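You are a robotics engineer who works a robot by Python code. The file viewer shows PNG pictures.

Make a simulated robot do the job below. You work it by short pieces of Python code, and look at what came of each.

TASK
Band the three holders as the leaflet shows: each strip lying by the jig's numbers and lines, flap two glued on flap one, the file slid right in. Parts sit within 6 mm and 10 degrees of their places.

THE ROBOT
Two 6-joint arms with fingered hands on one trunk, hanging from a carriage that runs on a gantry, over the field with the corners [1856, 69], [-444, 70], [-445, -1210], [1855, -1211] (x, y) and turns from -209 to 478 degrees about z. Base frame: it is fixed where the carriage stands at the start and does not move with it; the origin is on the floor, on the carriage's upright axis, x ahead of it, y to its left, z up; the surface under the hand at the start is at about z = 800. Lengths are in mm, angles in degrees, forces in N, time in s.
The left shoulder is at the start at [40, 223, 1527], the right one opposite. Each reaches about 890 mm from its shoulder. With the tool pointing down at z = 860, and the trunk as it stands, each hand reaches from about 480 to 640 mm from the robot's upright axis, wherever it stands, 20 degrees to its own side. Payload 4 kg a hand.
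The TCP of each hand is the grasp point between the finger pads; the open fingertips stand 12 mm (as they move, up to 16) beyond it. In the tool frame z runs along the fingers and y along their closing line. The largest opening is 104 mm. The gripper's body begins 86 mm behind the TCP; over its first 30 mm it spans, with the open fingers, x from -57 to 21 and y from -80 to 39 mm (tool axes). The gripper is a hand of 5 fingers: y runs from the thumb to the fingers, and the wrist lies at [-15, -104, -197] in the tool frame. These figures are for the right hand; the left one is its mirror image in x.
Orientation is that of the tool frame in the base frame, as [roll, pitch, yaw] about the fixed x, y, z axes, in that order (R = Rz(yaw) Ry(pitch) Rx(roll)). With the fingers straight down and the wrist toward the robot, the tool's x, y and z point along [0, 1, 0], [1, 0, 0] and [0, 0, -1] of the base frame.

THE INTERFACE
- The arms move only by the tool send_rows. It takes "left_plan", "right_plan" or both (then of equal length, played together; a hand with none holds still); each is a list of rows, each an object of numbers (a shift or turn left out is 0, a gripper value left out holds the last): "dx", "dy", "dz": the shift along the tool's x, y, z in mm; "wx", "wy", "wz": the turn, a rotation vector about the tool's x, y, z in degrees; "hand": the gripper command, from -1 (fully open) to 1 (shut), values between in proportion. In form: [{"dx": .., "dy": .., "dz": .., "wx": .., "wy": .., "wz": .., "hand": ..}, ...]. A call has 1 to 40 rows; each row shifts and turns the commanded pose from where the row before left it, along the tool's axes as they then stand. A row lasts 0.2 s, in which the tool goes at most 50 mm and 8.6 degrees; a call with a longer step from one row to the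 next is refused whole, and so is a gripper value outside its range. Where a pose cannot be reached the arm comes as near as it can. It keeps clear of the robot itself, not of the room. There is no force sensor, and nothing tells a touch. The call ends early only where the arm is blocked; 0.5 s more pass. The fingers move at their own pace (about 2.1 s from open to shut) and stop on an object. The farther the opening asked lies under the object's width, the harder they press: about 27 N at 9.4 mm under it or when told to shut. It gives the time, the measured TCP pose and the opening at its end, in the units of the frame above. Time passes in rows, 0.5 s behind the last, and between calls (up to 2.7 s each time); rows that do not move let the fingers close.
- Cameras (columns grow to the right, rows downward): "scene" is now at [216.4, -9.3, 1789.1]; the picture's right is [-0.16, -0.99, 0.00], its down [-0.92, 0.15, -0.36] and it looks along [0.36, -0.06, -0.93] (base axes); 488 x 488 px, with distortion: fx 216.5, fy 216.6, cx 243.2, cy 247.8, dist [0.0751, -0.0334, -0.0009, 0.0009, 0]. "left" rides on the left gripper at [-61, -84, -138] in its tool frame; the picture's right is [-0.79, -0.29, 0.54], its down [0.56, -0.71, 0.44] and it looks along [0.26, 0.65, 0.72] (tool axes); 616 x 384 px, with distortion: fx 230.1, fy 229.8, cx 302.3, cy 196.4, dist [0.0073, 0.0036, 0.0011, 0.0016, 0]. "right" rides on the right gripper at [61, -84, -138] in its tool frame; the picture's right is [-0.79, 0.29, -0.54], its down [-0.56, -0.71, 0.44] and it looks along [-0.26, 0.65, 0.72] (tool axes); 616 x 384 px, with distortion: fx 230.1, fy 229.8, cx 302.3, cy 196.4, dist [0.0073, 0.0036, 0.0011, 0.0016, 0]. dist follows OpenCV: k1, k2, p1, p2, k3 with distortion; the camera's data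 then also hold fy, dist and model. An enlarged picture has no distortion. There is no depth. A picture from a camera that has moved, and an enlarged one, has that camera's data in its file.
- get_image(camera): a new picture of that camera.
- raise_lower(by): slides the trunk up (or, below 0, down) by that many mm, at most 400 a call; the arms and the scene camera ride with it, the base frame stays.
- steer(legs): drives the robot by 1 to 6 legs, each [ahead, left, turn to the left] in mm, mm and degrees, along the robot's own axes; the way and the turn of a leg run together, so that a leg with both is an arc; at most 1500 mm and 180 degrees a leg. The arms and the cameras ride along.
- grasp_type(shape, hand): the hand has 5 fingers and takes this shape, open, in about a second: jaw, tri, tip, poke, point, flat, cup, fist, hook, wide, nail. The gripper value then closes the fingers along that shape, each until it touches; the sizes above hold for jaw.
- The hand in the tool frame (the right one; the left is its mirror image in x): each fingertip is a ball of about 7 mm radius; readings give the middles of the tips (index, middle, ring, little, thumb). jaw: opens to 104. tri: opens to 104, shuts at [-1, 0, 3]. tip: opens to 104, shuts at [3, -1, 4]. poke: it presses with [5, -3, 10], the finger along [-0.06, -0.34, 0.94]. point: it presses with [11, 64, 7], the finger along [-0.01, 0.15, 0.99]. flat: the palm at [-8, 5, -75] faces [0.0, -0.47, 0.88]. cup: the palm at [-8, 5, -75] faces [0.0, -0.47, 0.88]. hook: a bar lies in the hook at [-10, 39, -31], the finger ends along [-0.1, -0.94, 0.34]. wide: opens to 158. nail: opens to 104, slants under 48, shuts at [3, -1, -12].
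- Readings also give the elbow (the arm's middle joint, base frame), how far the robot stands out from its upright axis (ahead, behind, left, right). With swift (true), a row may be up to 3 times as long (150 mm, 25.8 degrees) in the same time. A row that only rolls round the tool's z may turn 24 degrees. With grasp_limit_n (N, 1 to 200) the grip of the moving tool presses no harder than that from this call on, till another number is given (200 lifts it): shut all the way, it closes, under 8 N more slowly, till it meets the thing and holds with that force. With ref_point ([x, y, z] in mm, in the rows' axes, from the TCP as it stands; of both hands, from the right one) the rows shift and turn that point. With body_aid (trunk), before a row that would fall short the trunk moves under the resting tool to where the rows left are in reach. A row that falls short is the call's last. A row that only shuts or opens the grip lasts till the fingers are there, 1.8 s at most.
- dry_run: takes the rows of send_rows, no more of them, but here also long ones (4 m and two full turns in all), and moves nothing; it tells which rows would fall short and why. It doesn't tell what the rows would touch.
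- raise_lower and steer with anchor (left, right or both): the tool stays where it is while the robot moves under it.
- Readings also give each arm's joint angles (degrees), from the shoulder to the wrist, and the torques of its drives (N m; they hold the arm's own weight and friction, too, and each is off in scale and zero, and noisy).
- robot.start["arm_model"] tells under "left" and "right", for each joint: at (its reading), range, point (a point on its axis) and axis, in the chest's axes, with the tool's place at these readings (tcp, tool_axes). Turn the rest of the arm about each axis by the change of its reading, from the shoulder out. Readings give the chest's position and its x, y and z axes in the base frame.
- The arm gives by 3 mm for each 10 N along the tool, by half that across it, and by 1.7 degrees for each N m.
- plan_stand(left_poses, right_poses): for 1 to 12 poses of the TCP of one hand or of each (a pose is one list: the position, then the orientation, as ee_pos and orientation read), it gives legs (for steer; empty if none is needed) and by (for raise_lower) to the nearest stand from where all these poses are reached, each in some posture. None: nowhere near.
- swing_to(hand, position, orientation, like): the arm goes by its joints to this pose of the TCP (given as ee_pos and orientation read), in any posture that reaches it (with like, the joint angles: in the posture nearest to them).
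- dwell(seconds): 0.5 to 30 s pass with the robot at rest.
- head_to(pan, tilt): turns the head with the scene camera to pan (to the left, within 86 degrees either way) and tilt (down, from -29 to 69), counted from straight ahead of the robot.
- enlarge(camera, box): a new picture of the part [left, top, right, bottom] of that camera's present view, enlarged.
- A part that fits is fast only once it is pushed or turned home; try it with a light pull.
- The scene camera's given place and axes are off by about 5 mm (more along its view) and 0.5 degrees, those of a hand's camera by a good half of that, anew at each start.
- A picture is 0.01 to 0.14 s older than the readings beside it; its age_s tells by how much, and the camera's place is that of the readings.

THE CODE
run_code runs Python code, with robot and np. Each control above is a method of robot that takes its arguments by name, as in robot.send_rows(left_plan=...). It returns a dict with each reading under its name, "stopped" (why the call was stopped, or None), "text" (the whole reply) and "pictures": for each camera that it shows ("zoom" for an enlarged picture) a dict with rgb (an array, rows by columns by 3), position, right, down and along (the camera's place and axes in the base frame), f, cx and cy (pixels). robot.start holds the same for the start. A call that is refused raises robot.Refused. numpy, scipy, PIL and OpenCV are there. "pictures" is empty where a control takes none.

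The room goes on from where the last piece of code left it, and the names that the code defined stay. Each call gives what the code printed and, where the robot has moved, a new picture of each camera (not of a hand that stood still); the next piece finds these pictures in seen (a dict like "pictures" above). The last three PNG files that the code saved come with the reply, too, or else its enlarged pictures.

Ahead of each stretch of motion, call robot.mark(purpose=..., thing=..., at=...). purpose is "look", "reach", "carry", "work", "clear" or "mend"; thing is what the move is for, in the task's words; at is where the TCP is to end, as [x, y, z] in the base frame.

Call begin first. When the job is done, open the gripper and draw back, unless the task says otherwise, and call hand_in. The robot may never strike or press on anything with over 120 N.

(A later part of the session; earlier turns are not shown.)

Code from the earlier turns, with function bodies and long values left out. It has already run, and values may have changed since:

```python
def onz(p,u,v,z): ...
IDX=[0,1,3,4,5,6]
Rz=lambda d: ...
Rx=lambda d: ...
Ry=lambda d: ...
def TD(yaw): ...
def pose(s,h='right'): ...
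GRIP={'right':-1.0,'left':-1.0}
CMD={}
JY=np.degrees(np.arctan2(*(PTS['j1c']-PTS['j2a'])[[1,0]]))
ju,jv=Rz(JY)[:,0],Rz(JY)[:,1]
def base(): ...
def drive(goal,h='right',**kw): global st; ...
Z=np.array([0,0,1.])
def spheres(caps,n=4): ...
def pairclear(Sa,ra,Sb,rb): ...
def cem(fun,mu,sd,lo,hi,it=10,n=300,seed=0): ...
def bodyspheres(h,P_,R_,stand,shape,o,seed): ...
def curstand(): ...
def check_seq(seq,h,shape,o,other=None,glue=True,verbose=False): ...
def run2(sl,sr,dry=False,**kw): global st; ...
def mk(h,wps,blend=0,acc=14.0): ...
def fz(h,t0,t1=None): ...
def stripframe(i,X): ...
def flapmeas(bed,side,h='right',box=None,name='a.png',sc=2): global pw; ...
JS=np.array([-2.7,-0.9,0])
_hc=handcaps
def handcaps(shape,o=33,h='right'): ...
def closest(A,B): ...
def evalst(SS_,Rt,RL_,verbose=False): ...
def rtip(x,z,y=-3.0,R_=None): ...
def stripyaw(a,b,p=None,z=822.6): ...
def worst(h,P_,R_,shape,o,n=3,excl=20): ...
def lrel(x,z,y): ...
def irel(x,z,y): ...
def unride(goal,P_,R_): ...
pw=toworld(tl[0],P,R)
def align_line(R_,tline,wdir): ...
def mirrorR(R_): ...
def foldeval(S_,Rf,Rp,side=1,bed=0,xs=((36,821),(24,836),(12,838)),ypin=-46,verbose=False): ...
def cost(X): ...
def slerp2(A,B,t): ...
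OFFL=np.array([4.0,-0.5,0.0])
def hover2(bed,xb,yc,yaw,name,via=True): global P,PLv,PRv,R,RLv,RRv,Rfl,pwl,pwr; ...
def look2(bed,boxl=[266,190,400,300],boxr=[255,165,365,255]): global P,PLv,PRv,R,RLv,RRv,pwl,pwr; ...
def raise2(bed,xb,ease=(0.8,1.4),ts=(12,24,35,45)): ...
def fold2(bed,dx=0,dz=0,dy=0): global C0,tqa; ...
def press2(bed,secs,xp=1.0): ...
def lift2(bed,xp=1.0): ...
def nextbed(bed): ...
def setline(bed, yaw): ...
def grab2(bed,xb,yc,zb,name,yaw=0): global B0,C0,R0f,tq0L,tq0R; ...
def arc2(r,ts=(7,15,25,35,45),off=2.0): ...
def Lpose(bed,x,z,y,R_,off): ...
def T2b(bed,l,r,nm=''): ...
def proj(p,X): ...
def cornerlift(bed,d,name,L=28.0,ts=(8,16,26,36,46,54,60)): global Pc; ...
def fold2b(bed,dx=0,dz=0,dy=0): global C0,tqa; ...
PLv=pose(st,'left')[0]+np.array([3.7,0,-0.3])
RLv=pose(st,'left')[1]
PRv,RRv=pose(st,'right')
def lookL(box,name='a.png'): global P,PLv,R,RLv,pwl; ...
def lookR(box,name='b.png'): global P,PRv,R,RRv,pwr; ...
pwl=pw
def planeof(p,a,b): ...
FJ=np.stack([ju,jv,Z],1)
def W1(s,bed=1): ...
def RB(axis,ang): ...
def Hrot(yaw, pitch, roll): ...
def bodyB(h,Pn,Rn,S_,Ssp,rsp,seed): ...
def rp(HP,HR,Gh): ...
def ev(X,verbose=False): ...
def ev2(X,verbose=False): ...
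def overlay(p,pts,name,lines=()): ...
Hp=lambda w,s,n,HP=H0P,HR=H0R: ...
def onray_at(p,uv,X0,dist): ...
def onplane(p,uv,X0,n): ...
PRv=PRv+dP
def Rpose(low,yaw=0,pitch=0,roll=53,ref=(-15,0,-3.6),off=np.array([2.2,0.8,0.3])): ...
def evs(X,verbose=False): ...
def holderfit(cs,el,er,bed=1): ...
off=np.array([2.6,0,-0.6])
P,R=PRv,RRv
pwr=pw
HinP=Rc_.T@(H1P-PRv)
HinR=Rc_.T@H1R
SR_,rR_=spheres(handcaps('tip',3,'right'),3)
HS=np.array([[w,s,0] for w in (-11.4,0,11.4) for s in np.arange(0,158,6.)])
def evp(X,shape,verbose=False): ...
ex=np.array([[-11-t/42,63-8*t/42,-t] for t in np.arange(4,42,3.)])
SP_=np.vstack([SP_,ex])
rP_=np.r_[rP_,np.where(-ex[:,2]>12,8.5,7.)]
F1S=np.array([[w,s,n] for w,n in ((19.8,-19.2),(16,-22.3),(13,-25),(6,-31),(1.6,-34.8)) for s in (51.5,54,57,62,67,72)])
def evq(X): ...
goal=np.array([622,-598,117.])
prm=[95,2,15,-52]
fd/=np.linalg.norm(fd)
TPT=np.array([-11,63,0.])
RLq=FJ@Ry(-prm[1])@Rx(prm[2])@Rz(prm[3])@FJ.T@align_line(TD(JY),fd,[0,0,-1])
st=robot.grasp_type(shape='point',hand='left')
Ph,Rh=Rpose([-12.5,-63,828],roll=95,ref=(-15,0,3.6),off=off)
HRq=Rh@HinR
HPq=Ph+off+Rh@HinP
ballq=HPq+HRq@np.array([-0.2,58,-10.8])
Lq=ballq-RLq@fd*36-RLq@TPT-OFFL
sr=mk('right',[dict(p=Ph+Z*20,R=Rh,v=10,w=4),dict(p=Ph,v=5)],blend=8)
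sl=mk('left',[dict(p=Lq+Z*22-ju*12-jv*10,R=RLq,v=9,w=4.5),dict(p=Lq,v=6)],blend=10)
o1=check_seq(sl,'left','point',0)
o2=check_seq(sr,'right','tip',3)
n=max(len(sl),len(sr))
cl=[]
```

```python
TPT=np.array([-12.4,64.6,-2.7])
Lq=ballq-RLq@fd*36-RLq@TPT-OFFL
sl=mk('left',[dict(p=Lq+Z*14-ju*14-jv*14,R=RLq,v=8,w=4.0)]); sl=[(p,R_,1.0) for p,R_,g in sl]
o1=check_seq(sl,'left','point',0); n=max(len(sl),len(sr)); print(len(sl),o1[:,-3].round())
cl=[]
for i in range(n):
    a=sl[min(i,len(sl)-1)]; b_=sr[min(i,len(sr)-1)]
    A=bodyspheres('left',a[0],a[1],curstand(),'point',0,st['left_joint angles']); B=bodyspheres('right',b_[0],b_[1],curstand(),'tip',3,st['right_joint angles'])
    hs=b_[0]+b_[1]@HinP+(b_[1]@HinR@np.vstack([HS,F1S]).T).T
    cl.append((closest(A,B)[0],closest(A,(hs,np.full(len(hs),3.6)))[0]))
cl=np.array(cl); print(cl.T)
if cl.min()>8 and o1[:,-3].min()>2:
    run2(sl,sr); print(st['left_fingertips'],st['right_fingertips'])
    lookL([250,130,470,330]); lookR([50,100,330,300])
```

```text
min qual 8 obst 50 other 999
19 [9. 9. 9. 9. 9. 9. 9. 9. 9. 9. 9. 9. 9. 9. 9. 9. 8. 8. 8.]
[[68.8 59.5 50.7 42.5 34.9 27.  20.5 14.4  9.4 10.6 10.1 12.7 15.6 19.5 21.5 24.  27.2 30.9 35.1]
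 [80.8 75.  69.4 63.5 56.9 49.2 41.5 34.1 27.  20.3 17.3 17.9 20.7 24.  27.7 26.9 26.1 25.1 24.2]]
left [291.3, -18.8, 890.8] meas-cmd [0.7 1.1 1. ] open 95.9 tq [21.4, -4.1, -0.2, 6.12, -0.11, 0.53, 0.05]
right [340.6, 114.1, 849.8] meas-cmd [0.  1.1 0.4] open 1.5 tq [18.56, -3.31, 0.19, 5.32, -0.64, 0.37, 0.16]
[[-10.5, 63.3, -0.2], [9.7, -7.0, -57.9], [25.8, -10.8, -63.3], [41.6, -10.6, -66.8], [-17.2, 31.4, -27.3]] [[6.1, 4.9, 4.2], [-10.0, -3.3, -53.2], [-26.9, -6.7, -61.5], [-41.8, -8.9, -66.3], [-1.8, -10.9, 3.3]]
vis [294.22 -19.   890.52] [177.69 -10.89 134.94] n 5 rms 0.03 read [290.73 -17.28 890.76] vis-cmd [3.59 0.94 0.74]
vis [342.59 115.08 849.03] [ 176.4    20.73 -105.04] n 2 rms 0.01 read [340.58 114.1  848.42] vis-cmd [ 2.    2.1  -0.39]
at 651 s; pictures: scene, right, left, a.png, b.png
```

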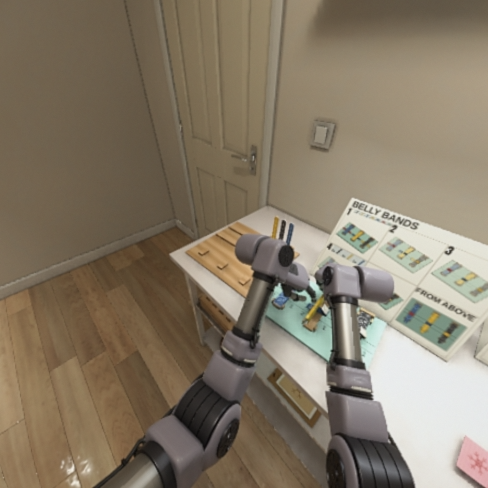

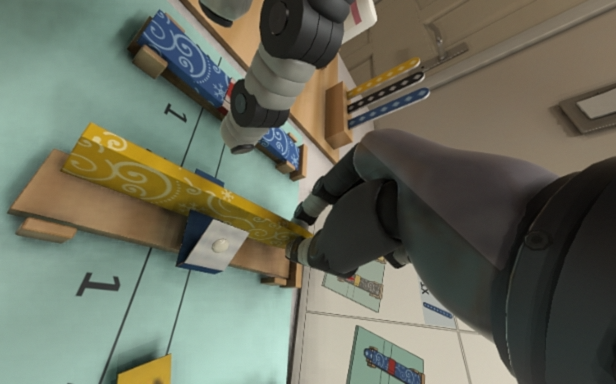

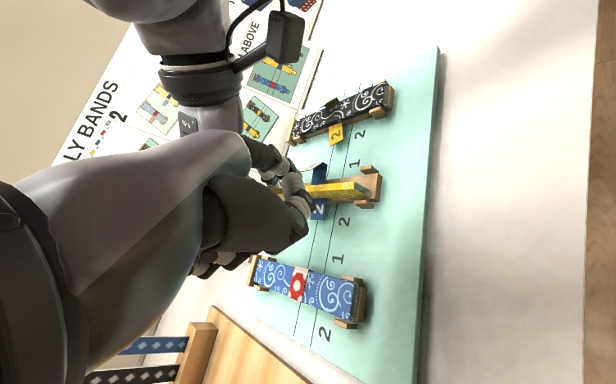

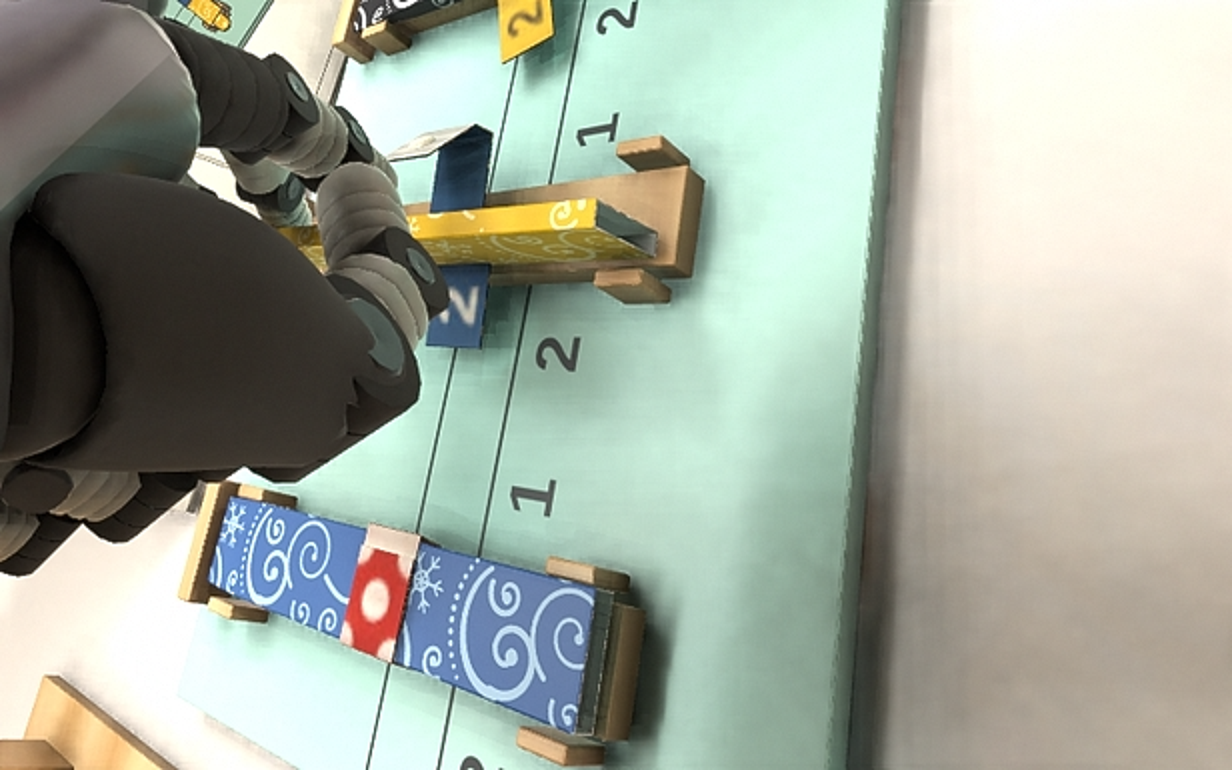

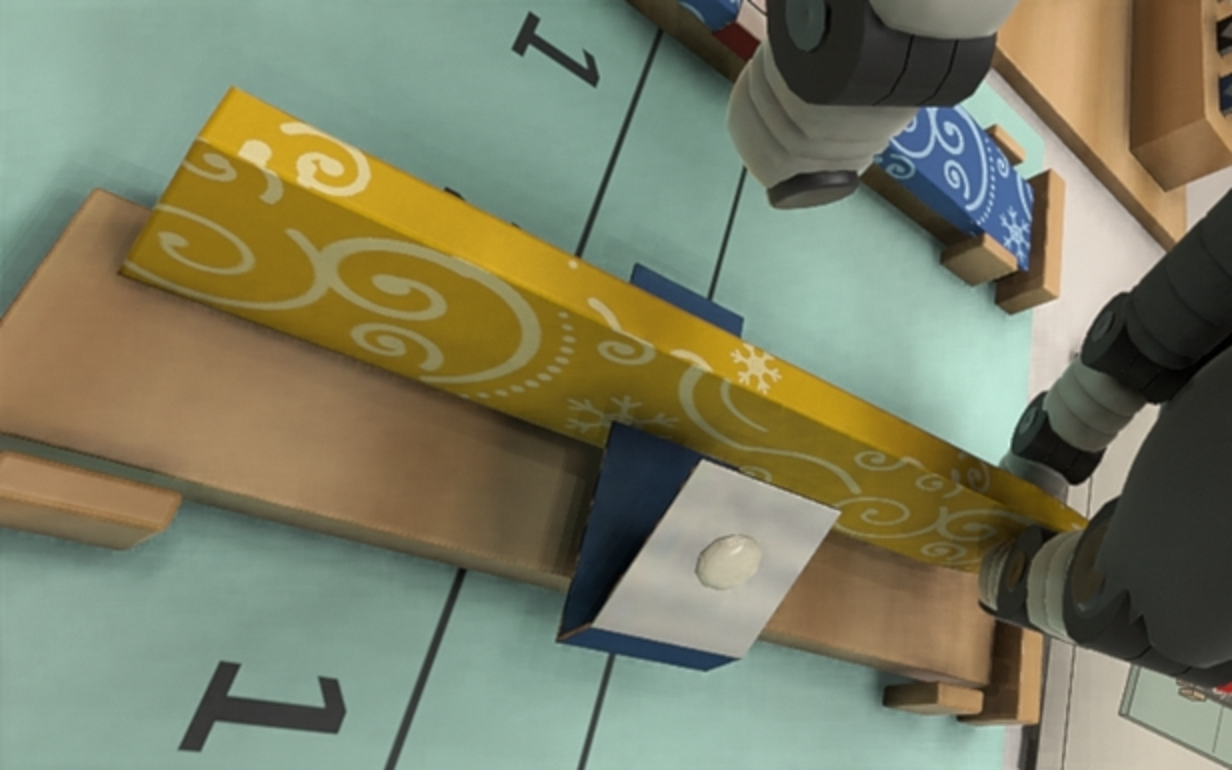

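```python
H1P,H1R=holderfit(dict(TR=((597,225),(234,86)),BR=((596,198),(198,138)),BL=((658,232),(119,271))),((596,198),(410,216)),((198,138),(990,497)))
print(stripframe(1,H1P),[stripframe(1,H1P+H1R@np.array(v)).round(1) for v in ((-15,0,3.6),(-15,157,0),(-6.7,62,-3.6))])
for nm,l,r in [('A',(491,135),(559,640)),('B',(476,124),(593,624)),('tip',(442,150),(700,461))]: print(H1R.T@(W1(T2b(1,l,r,nm))-H1P))
Pc_,Rc_=CMD['right']; HinP=Rc_.T@(H1P-PRv); HinR=Rc_.T@H1R
_hc0=_hc
def _hc(shape,o=33,h='right'):
    A,B,r=_hc0(shape,o,'right')
    if shape=='point':
        A=np.vstack([A[:-1],[(5,-48,-70),(8,-15,-38),(13,12,-28)]]); B=np.vstack([B[:-1],[(8,-15,-38),(13,12,-28),(17.5,32,-27.5)]]); r=np.r_[r[:-1],14,10.5,8.6]
    if h=='left': A[:,0]*=-1; B[:,0]*=-1
    return A,B,r
def handcaps(shape,o=33,h='right'):
    if shape!='tri': return _hc(shape,o,h)
    A,B,r=_hc('tip',o,'right'); y=o/2+7
    A=np.vstack([A,[(-10,29,-78),(-10,y+16,-38),(-10,y+8,-13)]]);B=np.vstack([B,[(-10,y+16,-38),(-10,y+8,-13),(-10,y,4)]]);r=np.r_[r,12,10,7.5]
    if h=='left': A[:,0]*=-1;B[:,0]*=-1
    return A,B,r
SP_,rP_=spheres(handcaps('point',0,'left'),4); SP_=np.vstack([SP_,ex]); rP_=np.r_[rP_,np.where(-ex[:,2]>12,8.5,7.)]
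def evq(X,sh): return evp(X,sh)+0.06*np.hypot(X[:,4],X[:,5])
for sh,mu in (('point',[618,-605,116,97,6,15,-80]),('point',[618,-605,110,97,6,15,-10]),('poke',[618,-600,118,97,2,30,-55])):
    b=cem(lambda X:evq(X,sh),mu,[35,20,7,6,6,8,15],[300,-760,80,88,-15,-10,-110],[750,-560,135,125,35,40,90],it=13,n=220,seed=1); print(sh,b[0].round(1),b[1].round()); evp(b[1][None],sh,True)
```

```text
TR [-15.  -61.7 851.9] [0.64, 0.64]
BR [ -8.3 -61.3 852.8] [0.09, 0.09]
BL [ -5.1 -60.2 823.3] [0.23, 0.23]
axis [-0.    1.    0.05] w [-0.11 -0.05  0.99] roll 83 yaw 0.2 pitch 2.6
[  0.58 130.16   8.12]
[  1.34 131.66  -9.49]
[-10.15 -60.82 837.59] [array([-12.1, -60.1, 822.3]), array([ -9. ,  96.7, 829.9]), array([ -6. ,   1.4, 834.2])]
A [ 24.8  -8.3 837.4] [0.14, 0.14]
[ -6.32  52.37 -34.62]
B [ 23.9  -9.3 845.9] [0.22, 0.22]
[  2.25  51.78 -34.67]
tip [  7.5 -11.9 861.3] [2.02, 2.02]
[ 19.4   49.92 -19.94]
point 8.1 [ 618. -588.  117.   97.    4.   14.  -60.]
[[10. 40.  9.  9. 33. 18. 10. 10. 14.  9.  9.]] [ 57. -17.  54.   1. -71. -44.] [ 56. -17.  58.  23. -90. -66.]
point 8.1 [ 603. -589.  114.   93.    3.   -2.  -46.]
[[ 9. 37.  9.  9. 33. 18. 12.  9. 11.  9.  9.]] [ 56. -18.  56.   6. -69. -46.] [ 59. -18.  53.  15. -97. -45.]
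poke 11.6 [ 603. -593.  117.   95.   -1.   34.  -72.]
[[14. 38. 14. 14. 40. 29. 22. 14. 18. 16. 14.]] [ 55. -15.  58.   5. -71. -45.] [ 51. -14.  58.  55. -81. -97.]
at 651 s; pictures: none, as the robot has not moved
```

```python
TPT=np.array([-10.5,63.3,-0.2])
def thumbcl(X):
    roll,lx,ly,yw=X[:,3:].T; HR=Hrot(0*roll,0*roll,roll); HP=W1([-11,-63,822])-HR@np.array([-15,0,3.6])
    RL=FJ@RB([0,-1,0],lx)@RB([1,0,0],ly)@RB([0,0,1],yw)@FJ.T@align_line(TD(JY),fd,[0,0,-1])
    ball=HP+HR@np.array([-0.2,58,-10.6])-Z*11; T_=np.array([[-17.2,31.4,-27.3],[-15,21,-27.5],[-13,12,-28]])-TPT
    Tw=ball[:,None]+np.einsum('nij,mj->nmi',RL,T_); loc=np.einsum('nji,nmj->nmi',HR,Tw-HP[:,None])
    d=np.sqrt(np.clip(np.abs(loc[...,0])-15,0,None)**2+np.clip(np.abs(loc[...,2])-3.6,0,None)**2)-np.array([8.5,9,10.5])
    return d.min(1)
def evq(X): return np.minimum(evp(X,'point')+0.06*np.hypot(X[:,4],X[:,5]),(thumbcl(X)-1.5)*3)
for mu in ([618,-590,117,97,4,14,-66],[600,-600,112,94,3,0,-55]):
    b=cem(evq,mu,[30,15,6,5,5,8,10],[300,-760,80,88,-15,-10,-110],[750,-560,135,125,35,40,90],it=12,n=220,seed=1); print(b[0].round(1),b[1].round(),thumbcl(b[1][None])); evp(b[1][None],'point',True)
for p_ in ([97,4,14,-60],[97,4,8,-62],[96,3,10,-58],[97,5,12,-65]):
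    x=np.array([[*base(),*p_]]); print(p_,thumbcl(x)); evp(x,'point',True)
```

```text
5.2 [ 609. -588.  119.  104.    8.   30.  -80.] [3.29]
[[ 8. 44.  9.  7. 31. 17. 12.  9. 15.  7.  7.]] [ 58. -17.  52.  -4. -74. -44.] [ 53. -17.  59.  31. -86. -91.]
5.0 [ 592. -593.  117.  103.    8.   29.  -79.] [3.28]
[[ 9. 43.  7.  8. 31. 16. 13.  7. 15.  7.  7.]] [ 58. -17.  53.  -2. -74. -46.] [ 52. -17.  63.  29. -87. -88.]
[97, 4, 14, -60] [-2.24]
[[ 7. 40.  9. 10. 33. 18. 10.  9. 14.  9.  9.]] [ 59. -16.  51.   3. -69. -45.] [ 58. -17.  54.  23. -88. -67.]
[97, 4, 8, -62] [-0.87]
[[ 7. 40. -5. -4. 34. 19. 10. -6. -1. 10.  8.]] [ 59. -16.  51.   3. -69. -45.] [ 67. -16.  38.  25. -87. -68.]
[96, 3, 10, -58] [-2.73]
[[ 8. 39.  6.  6. 33. 19. 10.  5. 10.  9.  9.]] [ 58. -16.  52.   4. -69. -45.] [ 60. -18.  49.  21. -89. -64.]
[97, 5, 12, -65] [-0.05]
[[ 7. 40.  0. -1. 33. 18. 11. -1.  4.  9.  8.]] [ 59. -16.  51.   3. -69. -45.] [ 64. -16.  43.  26. -87. -72.]
at 651 s; pictures: none, as the robot has not moved
```

```python
prm=[100,6,22,-71]; x=np.array([[*base(),*prm]]); print(thumbcl(x)); evp(x,'point',True)
RLq=FJ@Ry(-prm[1])@Rx(prm[2])@Rz(prm[3])@FJ.T@align_line(TD(JY),fd,[0,0,-1])
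off=np.array([2.0,1.8,-0.4])
Ph,Rh=Rpose([-12.5,-66.0,821.8],roll=prm[0],ref=(-15,0,3.6),off=off)
HRq=Rh@HinR; HPq=Ph+off+Rh@HinP
ballq=HPq+HRq@np.array([-0.2,58,-10.8]); fdw=RLq@fd; offL=np.array([3.7,0.8,0.3])
Lq=ballq-fdw*33-RLq@TPT-offL
sr=mk('right',[dict(p=CMD['right'][0]-jv*5,v=2.5),dict(p=Ph,R=Rh,v=2.5,w=1.5)],blend=2)
sl=mk('left',[dict(p=Lq+Z*5-ju*4,R=RLq,v=5,w=3.5),dict(p=Lq,v=3)],blend=3)
o1=check_seq(sl,'left','point',0); o2=check_seq(sr,'right','tip',3); n=max(len(sl),len(sr)); cl=[]
for i in range(n):
    a=sl[min(i,len(sl)-1)]; b_=sr[min(i,len(sr)-1)]
    A=bodyspheres('left',a[0],a[1],curstand(),'point',0,st['left_joint angles']); B=bodyspheres('right',b_[0],b_[1],curstand(),'tip',3,st['right_joint angles'])
    hs=b_[0]+b_[1]@HinP+(b_[1]@HinR@np.vstack([HS,F1S]).T).T
    cl.append((closest(A,B)[0],closest(A,(hs,np.full(len(hs),3.6)))[0]))
cl=np.array(cl); print(cl.T)
if cl[:,0].min()>4 and cl[:,1].min()>0 and min(o1[:,-3].min(),o2[:,-3].min())>2:
    robot.mark(purpose='mend',thing='blue strip',at=[float(v) for v in (Lq+fdw*33).round()])
    run2(sl,sr); lookL([270,130,410,260]); lookR([50,60,330,300])
    print('ball in holder frame',HRq.T@(PLv+RLv@np.array(st['left_fingertips'][0])-HPq))
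```

```text
[1.31]
[[ 3. 42. 12.  8. 32. 18. 10. 11. 12.  8.  7.]] [ 60. -17.  47.   0. -69. -44.] [ 57. -16.  55.  29. -86. -80.]
min qual 9 obst 29 other 999
min qual 3 obst -1 other 999
[[34.1 32.  27.5 23.7 20.2 17.  14.8 13.7 12.8]
 [25.4 21.9 18.6 15.6 12.7  9.8  7.1  4.6  2.1]]
left [293.7, 6.3, 866.7] meas-cmd [-0.8  1.7 -0.4] open 95.9 tq [22.22, -3.44, -0.11, 7.62, 0.05, 0.37, 0.06]
right [339.7, 110.0, 844.8] meas-cmd [0.1 1.6 1.9] open 1.5 tq [18.75, -3.73, 0.1, 5.43, -0.55, 0.37, 0.18]
vis [297.63   6.28 866.31] [175.24 -18.72 118.04] n 5 rms 0.03 read [293.69   8.   866.03] vis-cmd [ 3.13  1.69 -0.82]
vis [342.7  109.86 842.77] [-179.13   19.43 -103.94] n 2 rms 0.00 read [340.11 109.91 842.76] vis-cmd [ 3.07  1.48 -0.09]
ball in holder frame [ 29.24  46.85 -12.19]
at 653 s; pictures: scene, right, left, a.png, b.png
```

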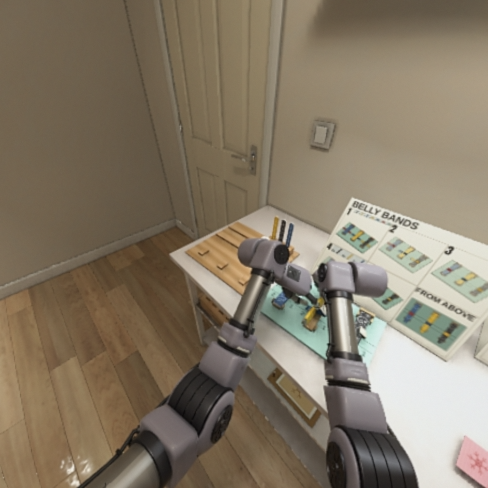

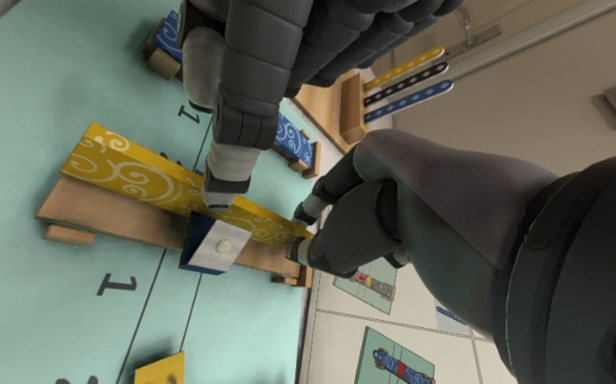

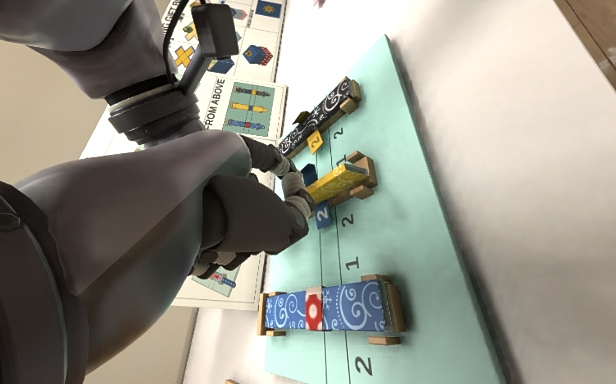

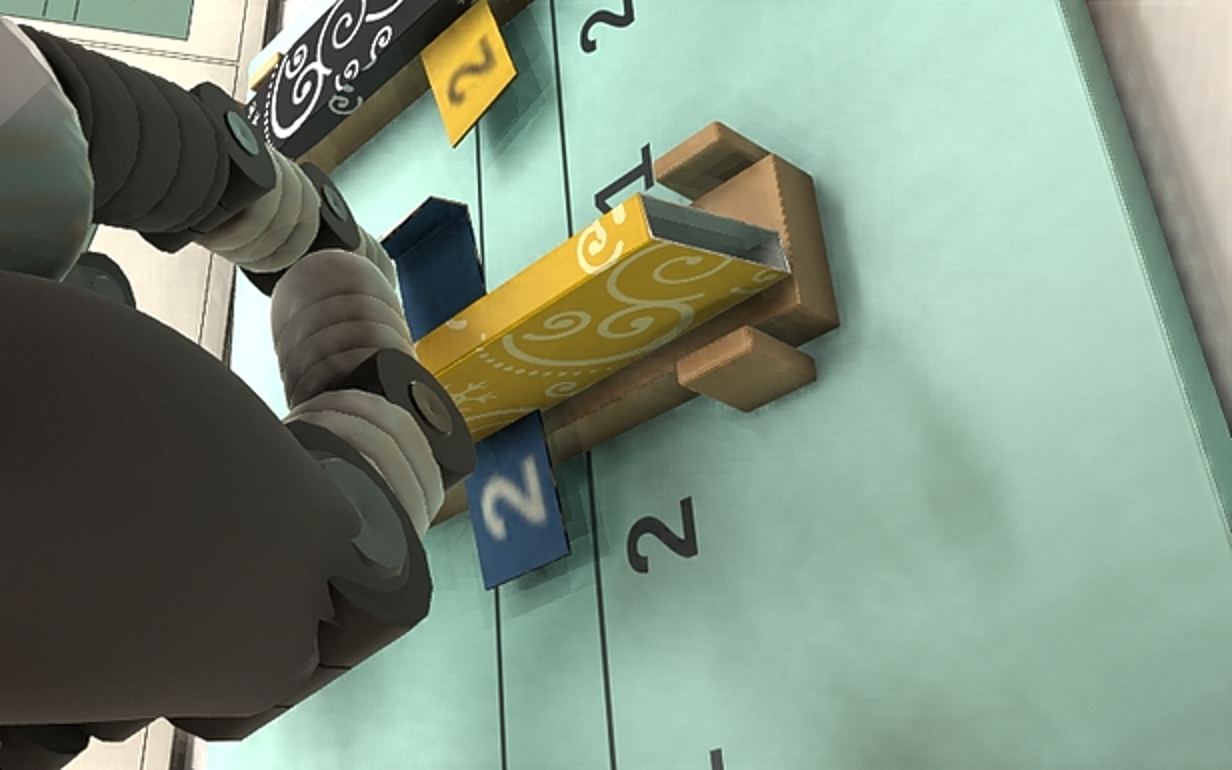

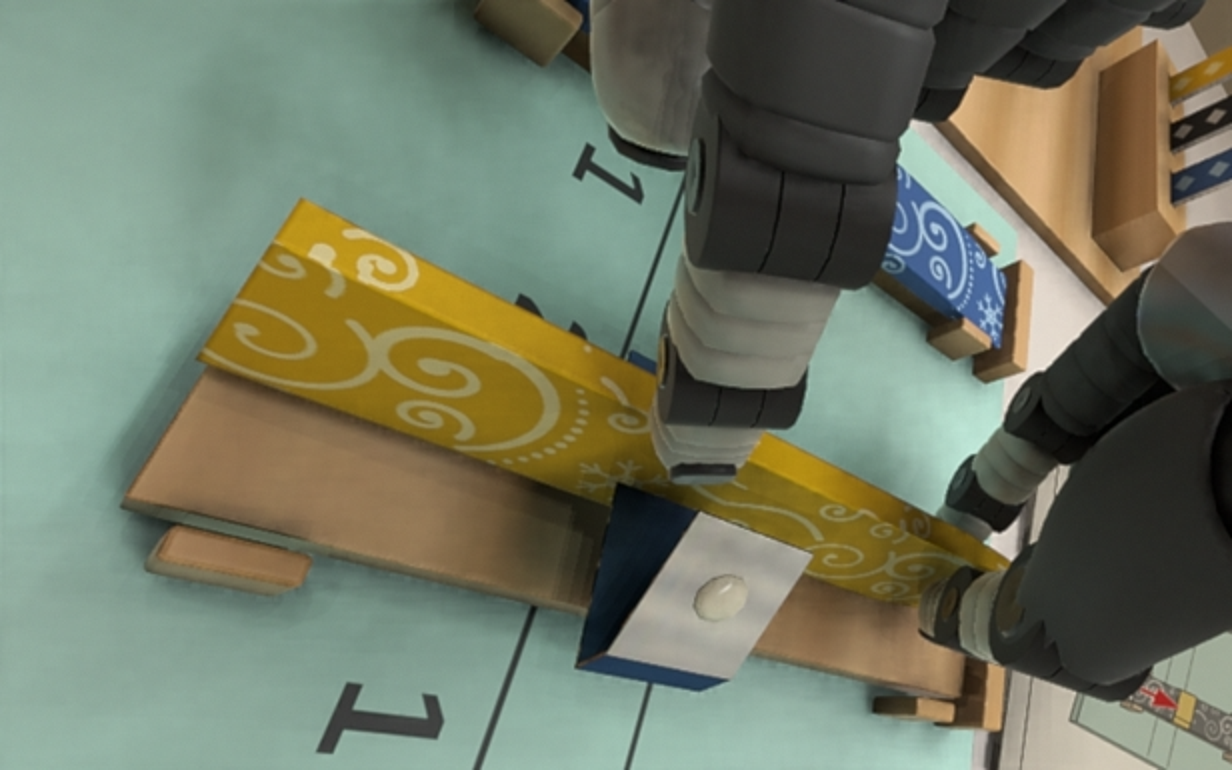

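```python
H1P,H1R=holderfit(dict(TR=((651,236),(303,199)),BR=((640,192),(273,240)),BL=((779,233),(197,356))),((640,192),(415,345)),((273,240),(925,567)))
print(stripframe(1,H1P),[stripframe(1,H1P+H1R@np.array(v)).round(1) for v in ((-15,0,3.6),(-15,157,0),(-6.7,62,-3.6))])
for nm,l,r in [('A',(466,206),(577,666)),('B',(433,196),(609,652))]: print(H1R.T@(W1(T2b(1,l,r,nm))-H1P))
bl=PLv+RLv@np.array(st['left_fingertips'][0]); print('ball',H1R.T@(bl-H1P),stripframe(1,bl))
```

```text
TR [-16.1 -65.8 854.3] [0.22, 0.22]
BR [ -9.5 -65.9 855.5] [0.1, 0.1]
BL [ -3.9 -66.6 826.4] [0.12, 0.12]
axis [ 0.03  1.   -0.06] w [-0.19  0.06  0.98] roll 79 yaw -1.7 pitch -3.4
[  6.49 129.86  11.5 ]
[  6.99 131.59  -6.09]
[-10.08 -66.44 840.29] [array([-10.8, -67.3, 824.9]), array([ -2.5,  89.2, 816.2]), array([ -3.4,  -5.1, 830.7])]
A [ 25.1 -14.3 840.1] [0.1, 0.1]
[ -3.42  53.12 -33.58]
B [ 23.5 -14.2 848. ] [0.44, 0.44]
[  4.62  52.64 -33.46]
ball [29.3  45.68 -9.73] [ -4.63 -19.15 868.11]
at 653 s; pictures: none, as the robot has not moved
```

```python
tqa=list(st['left_joint torques']); Lc=CMD['left'][0].copy(); bs=stripframe(1,bl)
def Lb(x,y,z): return Lc+FJ@(np.array([x,y,z])-bs)
sl=mk('left',[dict(p=Lb(-1.8,-14.5,856),v=4),dict(p=Lb(1.0,-6,840),v=4),dict(p=Lb(1.2,-5.5,826),v=2)],blend=3)
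run2(sl,mk('right',[dict(p=CMD['right'][0]-Z*0.5,v=1)]))
print(fz('left',tqa)[1],st['left_fingertips'][0])
lookL([270,130,410,260]); lookR([120,170,280,290])
print(stripframe(1,PLv+RLv@np.array(st['left_fingertips'][0])))
```

```text
left [300.9, 20.3, 831.0] meas-cmd [1.9 1.6 6. ] open 0.2 tq [15.39, -0.96, 0.09, 4.05, -1.2, -0.38, -0.17]
right [339.0, 110.0, 843.3] meas-cmd [-0.6  1.6  0.9] open 3.2 tq [19.42, -4.89, 0.23, 5.79, -0.31, 0.66, 0.24]
[10.4 20.4  nan  9.4 20.4  9.3  nan] [-11.8, 66.6, -1.4]
vis [303.79  21.53 831.34] [173.94 -18.86 118.36] n 3 rms 0.02 read [299.35  22.39 831.11] vis-cmd [4.76 2.79 6.32]
vis [343.1  110.77 841.06] [-179.1    19.46 -104.03] n 1 rms 0.00 read [340.1  109.95 840.97] vis-cmd [ 3.47  2.4  -1.29]
[  6.49  -5.05 835.5 ]
at 656 s; pictures: scene, left, a.png, b.png
```

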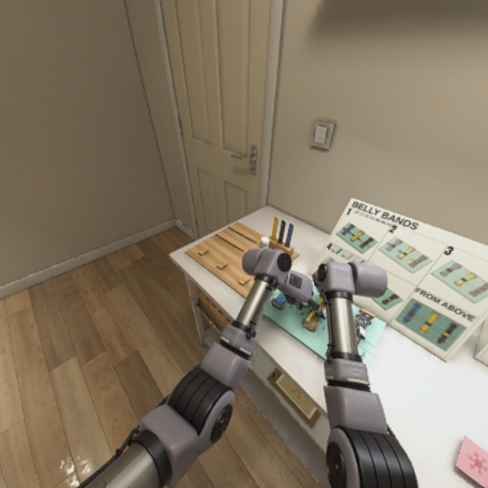

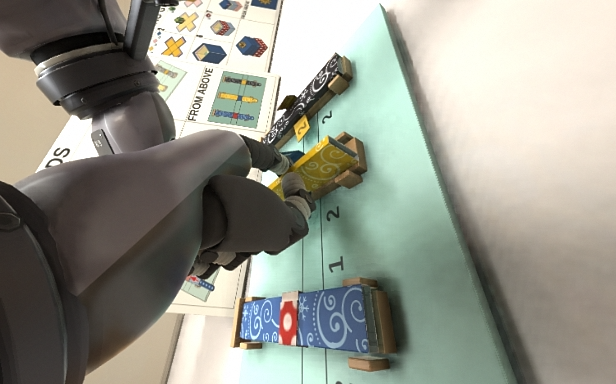

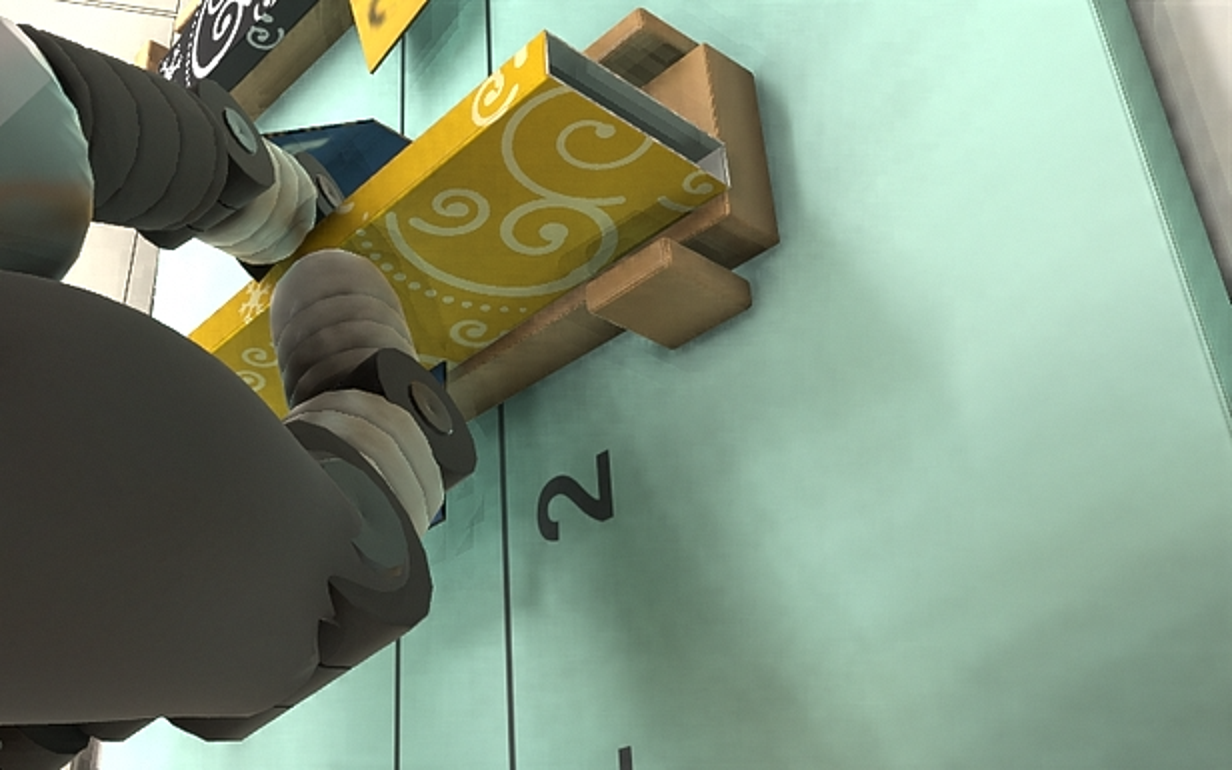

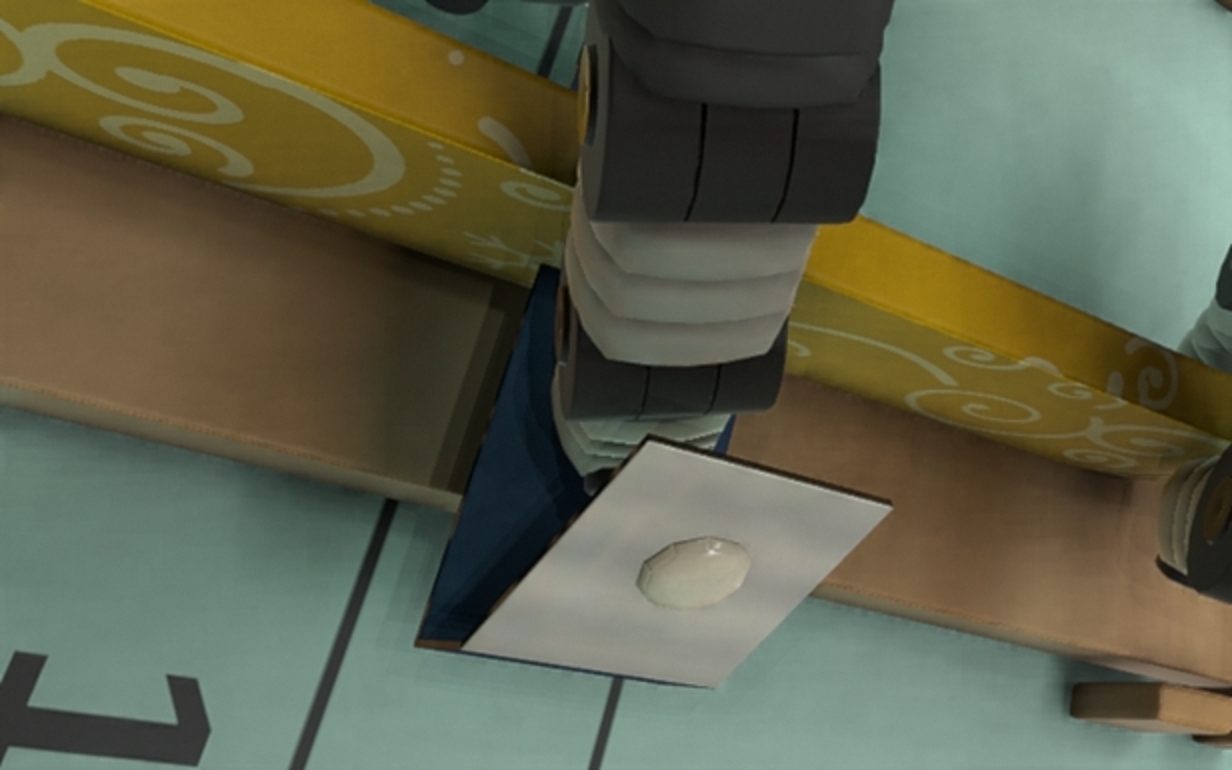

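```python
TLc=onz(pwl,727/2,188/2,822.3); BLc=onz(pwl,722/2,143/2,822.8); print(stripframe(1,TLc),stripframe(1,BLc))
print(onray_at(pwl,(548,75),TLc,30),onray_at(pwl,(547,33),BLc,30))
print('bed corners',stripframe(1,onz(pwl,707/2,43/2,822)),stripframe(1,onz(pwl,730/2,205/2,822)))
for k in (0,4): print(stripframe(1,PLv+RLv@np.array(st['left_fingertips'][k])))
PRv2=pose(st,'right')[0]+np.array([3.2,0.1,-1.4]); pwr['position']=pwr['position']+PRv2-PRv; PRv=PRv2
for k in (0,4): print(stripframe(1,PRv+RRv@np.array(st['right_fingertips'][k])))
T2b(1,(373,119),(463,650),'B front')
for nm,uv in [('A',(417,645)),('root',(541,265)),('B',(463,650)),('tip',(648,436))]:
    print(nm,[stripframe(1,onplane(pwr,uv,W1([0,y,830]),jv)).round(1) for y in (-15,-13)])
print('low edge',[stripframe(1,onz(pwr,u/2,v/2,822.8)).round(1) for u,v in ((5,115),(530,288),(1120,475))])
print('bed edge',[stripframe(1,onz(pwr,u/2,v/2,822)).round(1) for u,v in ((5,383),(440,493))])
```

```text
[-10.35 -65.82 822.3 ] [ -4.01 -66.35 822.8 ]
[array([ -9.6, -66.5, 852.3]), array([ 11.4, -50.1, 835.8])] [array([ -4.3, -67.2, 852.8]), array([ 17.9, -50.9, 836.3])]
bed corners [ 13.46 -65.56 822.  ] [-12.69 -65.7  822.  ]
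[  6.49  -5.05 835.5 ]
[-23.5  -31.02 854.61]
[-18.37  63.35 837.61]
[ -1.88  63.75 838.99]
B front [ 26.4 -14.4 838.5] [0.2, 0.2]
A [array([ 25.9, -15. , 832.1]), array([ 25.5, -13. , 827. ])]
root [array([ -5.1, -15. , 831.5]), array([ -6.8, -13. , 826.4])]
B [array([ 26.4, -15. , 840.3]), array([ 26. , -13. , 835.5])]
tip [array([ 12.5, -15. , 858.4]), array([ 11.5, -13. , 854.4])]
low edge [array([ -4.9, -50.7, 822.8]), array([ -5.7, -11.9, 822.8]), array([ -8.1,  63.6, 822.8])]
bed edge [array([ 12.9, -43.6, 822. ]), array([ 13.2, -13.2, 822. ])]
at 656 s; pictures: none, as the robot has not moved
```

```python
for nm,l,r in [('PIP',(238,130),(587,95)),('DIP',(325,190),(562,320))]:
    s=T2b(1,l,r,nm); t=RLv.T@(W1(s)-PLv); print(' tool',t.round(1),' centre',stripframe(1,PLv+RLv@np.array([-11.5,t[1],t[2]])).round(1))
print(FJ.T@RLv, st['left_joint angles'],st['right_joint angles'])
```

```text
PIP [ -3.2 -30.8 870.5] [0.04, 0.04]
 tool [-19.4  51.9 -42.7]  centre [ -6.1 -23.9 873. ]
DIP [  4.3 -19.5 849.9] [0.02, 0.02]
 tool [-18.9  60.8 -19.8]  centre [  1.5 -13.  852.3]
[[-0.37  0.93 -0.03]
 [ 0.87  0.36  0.34]
 [ 0.32  0.1  -0.94]] [56.7, -15.2, 0.0, 55.6, 30.0, -86.7, -79.9] [60.3, -16.9, 0.0, 47.1, 0.0, -68.8, -43.8]
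at 656 s; pictures: none, as the robot has not moved
```

```python
ft=np.array([[-10.8,63.5,-0.3],[-11,58.6,-19.5],[-11,50.8,-42.5],[-12,29,-78]])
ex=np.vstack([np.linspace(ft[0],ft[1],7),np.linspace(ft[1],ft[2],7)[1:],np.linspace(ft[2],ft[3],6)[1:]]); rx=np.r_[6.3,6.5,6.5,6.5,6.8,7.2,7.5,7.5,7.5,7.5,8,8.5,9,10,10,11,11,12]
A_,B_,r_=handcaps('point',0,'left'); keep=[i for i in range(len(r_)) if not (abs(A_[i,1]-55)<1 or abs(B_[i,1]-55)<1)]
S0,r0=spheres((A_[keep],B_[keep],r_[keep]),4); SP_=np.vstack([S0,ex]); rP_=np.r_[r0,rx]; fdd=(ft[0]-ft[1])/np.linalg.norm(ft[0]-ft[1])
BQ=align_line(TD(JY),fdd,[0,0,-1])
def evp2(X,verbose=False):
    n=len(X); S_=np.c_[X[:,:3],np.full(n,curstand()[3])]; roll,lx,ly,yw,yy=X[:,3:].T; out=[]
    HR=Hrot(0*roll,0*roll,roll); HP=W1([-12,0,822])+yy[:,None]*jv-HR@np.array([-15,0,3.6])
    Rr=HR@HinR.T; Pr=HP-Rr@HinP+JS; BR_=bodyB('right',Pr,Rr,S_,SR_,rR_,st['right_joint angles']); out+=[BR_[3]]
    RL=FJ@RB([0,-1,0],lx)@RB([1,0,0],ly)@RB([0,0,1],yw)@FJ.T@BQ
    for k,w in enumerate((-0.5,-9)):
        ball=HP+HR@np.array([w,58,-3.6-8.2]); PL_=ball-RL@ft[0]+JS; BL_=bodyB('left',PL_,RL,S_,SP_,rP_,st['left_joint angles'])
        loc=np.einsum('nji,nmj->nmi',HR,BL_[0]-JS-HP[:,None])
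        d=np.sqrt(np.clip(np.abs(loc[...,0])-15,0,None)**2+np.clip(np.abs(loc[...,2])-3.6,0,None)**2+np.clip(-loc[...,1],0,None)**2)-BL_[1]
        out+=[BL_[3],pairclear(BL_[0],BL_[1],BR_[0],BR_[1])*1.5,(d.min(1)+0.3)*6]
    if verbose: print(np.round(out).T,BR_[2][0,IDX].round(),BL_[2][0,IDX].round())
    return np.min(out,0)-0.008*np.hypot(X[:,0]-base()[0],X[:,1]-base()[1])-0.03*np.abs(X[:,2]-base()[2])-0.05*np.hypot(lx,ly)
for mu in ([617,-598,117,100,8,22,-75,-70],[680,-570,122,95,0,15,10,-70],[650,-570,122,92,0,20,-80,-70]):
    b=cem(evp2,mu,[40,20,7,6,6,8,15,8],[300,-760,80,90,-15,-10,-110,-92],[800,-520,145,115,35,35,60,-66],it=13,n=220,seed=1); print(b[0].round(1),b[1].round()); evp2(b[1][None],True)
def fixb(Y): return evp2(np.c_[np.tile(base(),(len(Y),1)),Y])
b=cem(fixb,[100,8,22,-75,-75],[6,6,8,12,8],[90,-15,-10,-110,-92],[115,35,35,60,-66],it=10,n=200); print(b); evp2(np.r_[base(),b[1]][None],True)
```

```text
3.0 [ 590. -585.  116.  105.   13.    1.  -40.  -66.]
[[ 5.  7.  5. 13.  6.  4. 11.]] [ 57. -19.  52.  -6. -75. -46.] [ 57. -19.  57.  18. -98. -38.]
5.9 [ 656. -580.  117.   93.    2.    2.  -40.  -67.]
[[ 6.  7.  9. 11.  7.  8.  8.]] [ 57. -19.  51.   2. -66. -42.] [ 60. -19.  52.   9. -96. -44.]
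0.9 [ 617. -597.  116.   94.    3.   35.  -94.  -74.]
[[10.  4.  3.  7.  4.  9.  3.]] [ 55. -17.  56.   5. -70. -45.] [  52.  -19.   66.   18.  -90. -103.]
(np.float64(0.9828500877112845), array([ 99.36,   9.16,  35.  , -93.88, -79.13]))
[[8. 7. 3. 7. 7. 9. 3.]] [ 57. -18.  54.  -1. -72. -44.] [  52.  -18.   65.   25.  -90. -102.]
at 656 s; pictures: none, as the robot has not moved
```

```python
sl=mk('left',[dict(p=Lb(0,-8,842),v=3),dict(p=Lb(-3.2,-8,841.5),v=1.5),dict(p=Lb(-1.4,-6,835),v=2),dict(p=Lb(-0.4,-5,829),v=1.5),dict(p=Lb(-0.8,-5,823),v=1.5)],blend=1)
run2(sl,mk('right',[dict(p=CMD['right'][0]-ju*1.5,v=0.4)]))
def lookpress():
    global PRv,pwr,P,R
    print(fz('left',tqa)[1],st['left_fingertips'][0])
    lookL([270,130,410,260]); 
    PRv,R=pose(st,'right'); PRv=PRv+np.array([3.2,0.1,-1.4]); P=PRv; flapmeas(1,-1,h='right',box=[120,170,280,290],name='b.png',sc=2); pwr=pw
    print([stripframe(1,PLv+RLv@np.array(st['left_fingertips'][k])).round(1) for k in (0,4)])
lookpress()
```

```text
left [298.1, 21.7, 829.7] meas-cmd [1.1 2.7 7.7] open 0.2 tq [15.2, 0.06, -0.02, 3.4, -1.61, 0.06, -0.27]
right [340.5, 110.4, 843.2] meas-cmd [2.4 2.2 0.8] open 3.7 tq [20.09, -4.89, 0.3, 5.91, -0.29, 0.71, 0.27]
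[10.7 29.2  nan 11.1 26.7  3.9  nan] [-11.8, 66.6, -1.4]
vis [301.85  21.91 828.75] [173.78 -18.7  118.18] n 3 rms 0.02 read [298.46  23.54 830.13] vis-cmd [4.87 2.86 6.73]
[array([  4.6,  -4.8, 833.1]), array([-25.5, -30.6, 852.2])]
at 661 s; pictures: scene, a.png, b.png
```

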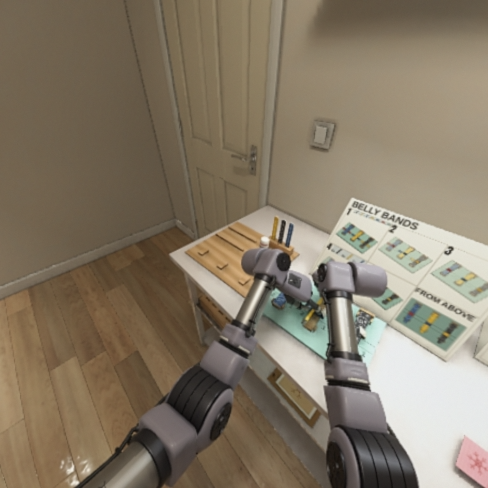

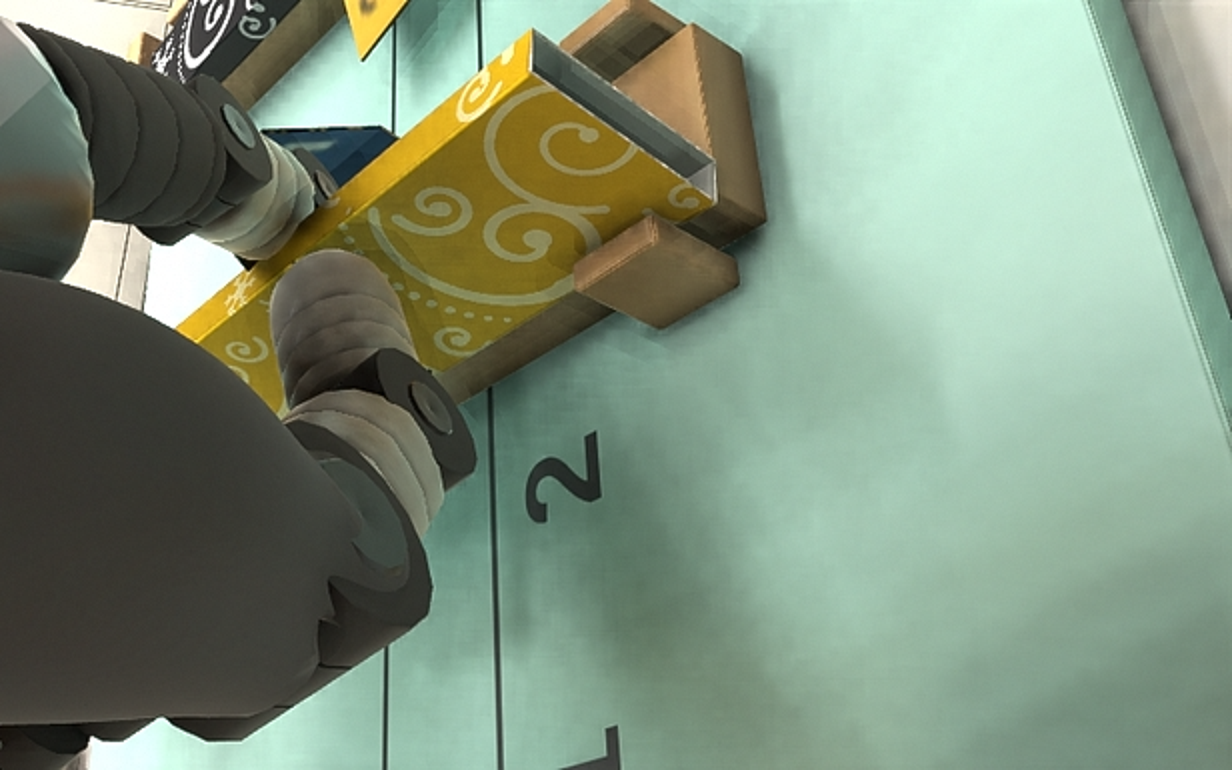

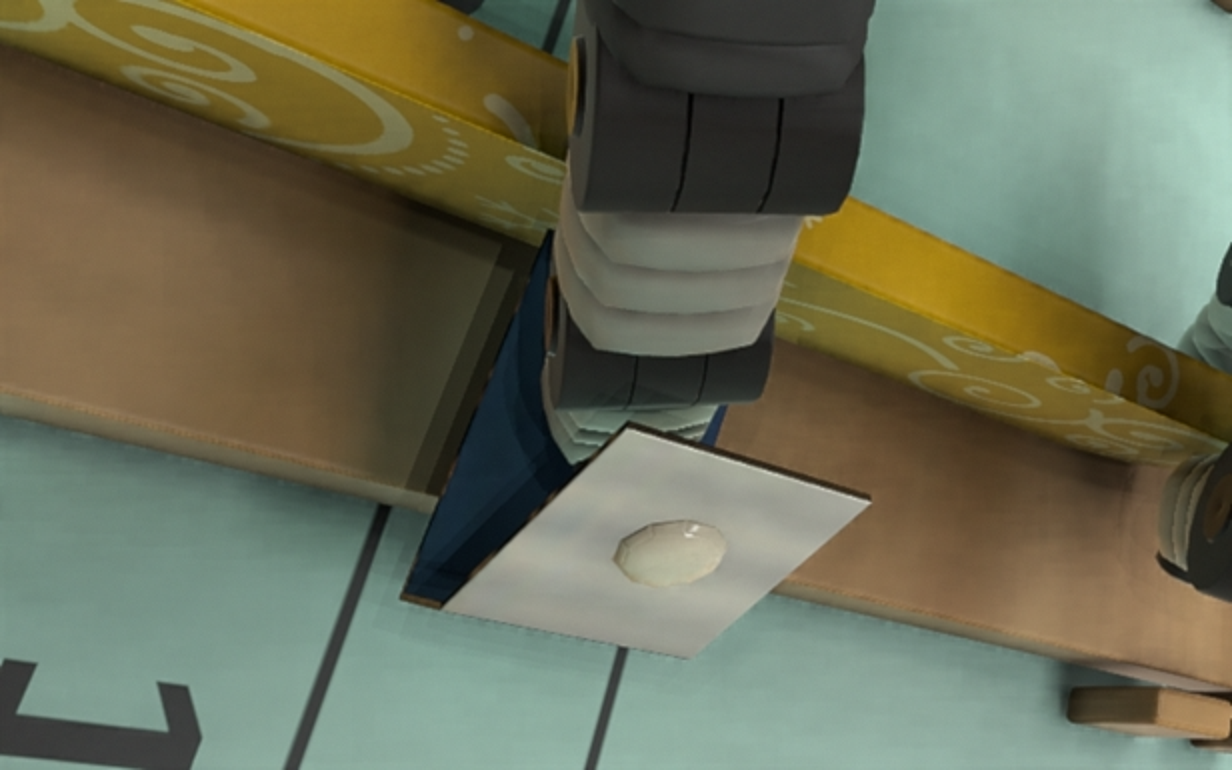

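```python
Bq=T2b(1,(384,127),(441,608),'B front')
for nm,uv in [('A',(401,598)),('root',(549,229)),('B',(441,608)),('tip',(629,423))]:
    print(nm,[stripframe(1,onplane(pwr,uv,W1([0,y,830]),jv)).round(1) for y in (Bq[1]-1,Bq[1],Bq[1]+1)])
print('low edge',[stripframe(1,onz(pwr,u/2,v/2,822.3)).round(1) for u,v in ((5,45),(540,247),(1130,460))])
print('bed edge',[stripframe(1,onz(pwr,u/2,v/2,822)).round(1) for u,v in ((5,388),(420,495))])
BLc=onz(pwl,713/2,159/2,822.2); TLc=onz(pwl,717/2,204/2,822.6); print(stripframe(1,TLc),stripframe(1,BLc),onray_at(pwl,(531,71),TLc,30)[0],onray_at(pwl,(532,29),BLc,30)[0])
P,R=PRv,RRv; flapmeas(1,-1,h='right',box=[180,190,225,275],name='b.png',sc=2)
```

```text
B front [ 24.8 -14.1 833.4] [0.35, 0.35]
A [array([ 24.2, -15.1, 827.2]), array([ 23.9, -14.1, 824.6]), array([ 23.6, -13.1, 821.9])]
root [array([ -6.5, -15.1, 831.4]), array([ -7.4, -14.1, 828.8]), array([ -8.3, -13.1, 826.2])]
B [array([ 25.2, -15.1, 835.1]), array([ 24.9, -14.1, 832.6]), array([ 24.6, -13.1, 830.1])]
tip [array([ 13.2, -15.1, 855.6]), array([ 12.7, -14.1, 853.6]), array([ 12.2, -13.1, 851.5])]
low edge [array([ -7.9, -52.3, 822.3]), array([ -7.9, -11.8, 822.3]), array([ -9. ,  65.7, 822.3])]
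bed edge [array([ 15.2, -43.2, 822. ]), array([ 15.5, -14.4, 822. ])]
[-16.19 -65.68 822.6 ] [ -9.2  -65.67 822.2 ] [-12.5 -65.9 852.4] [ -6.3 -66.1 852.1]
at 661 s; pictures: b.png
```

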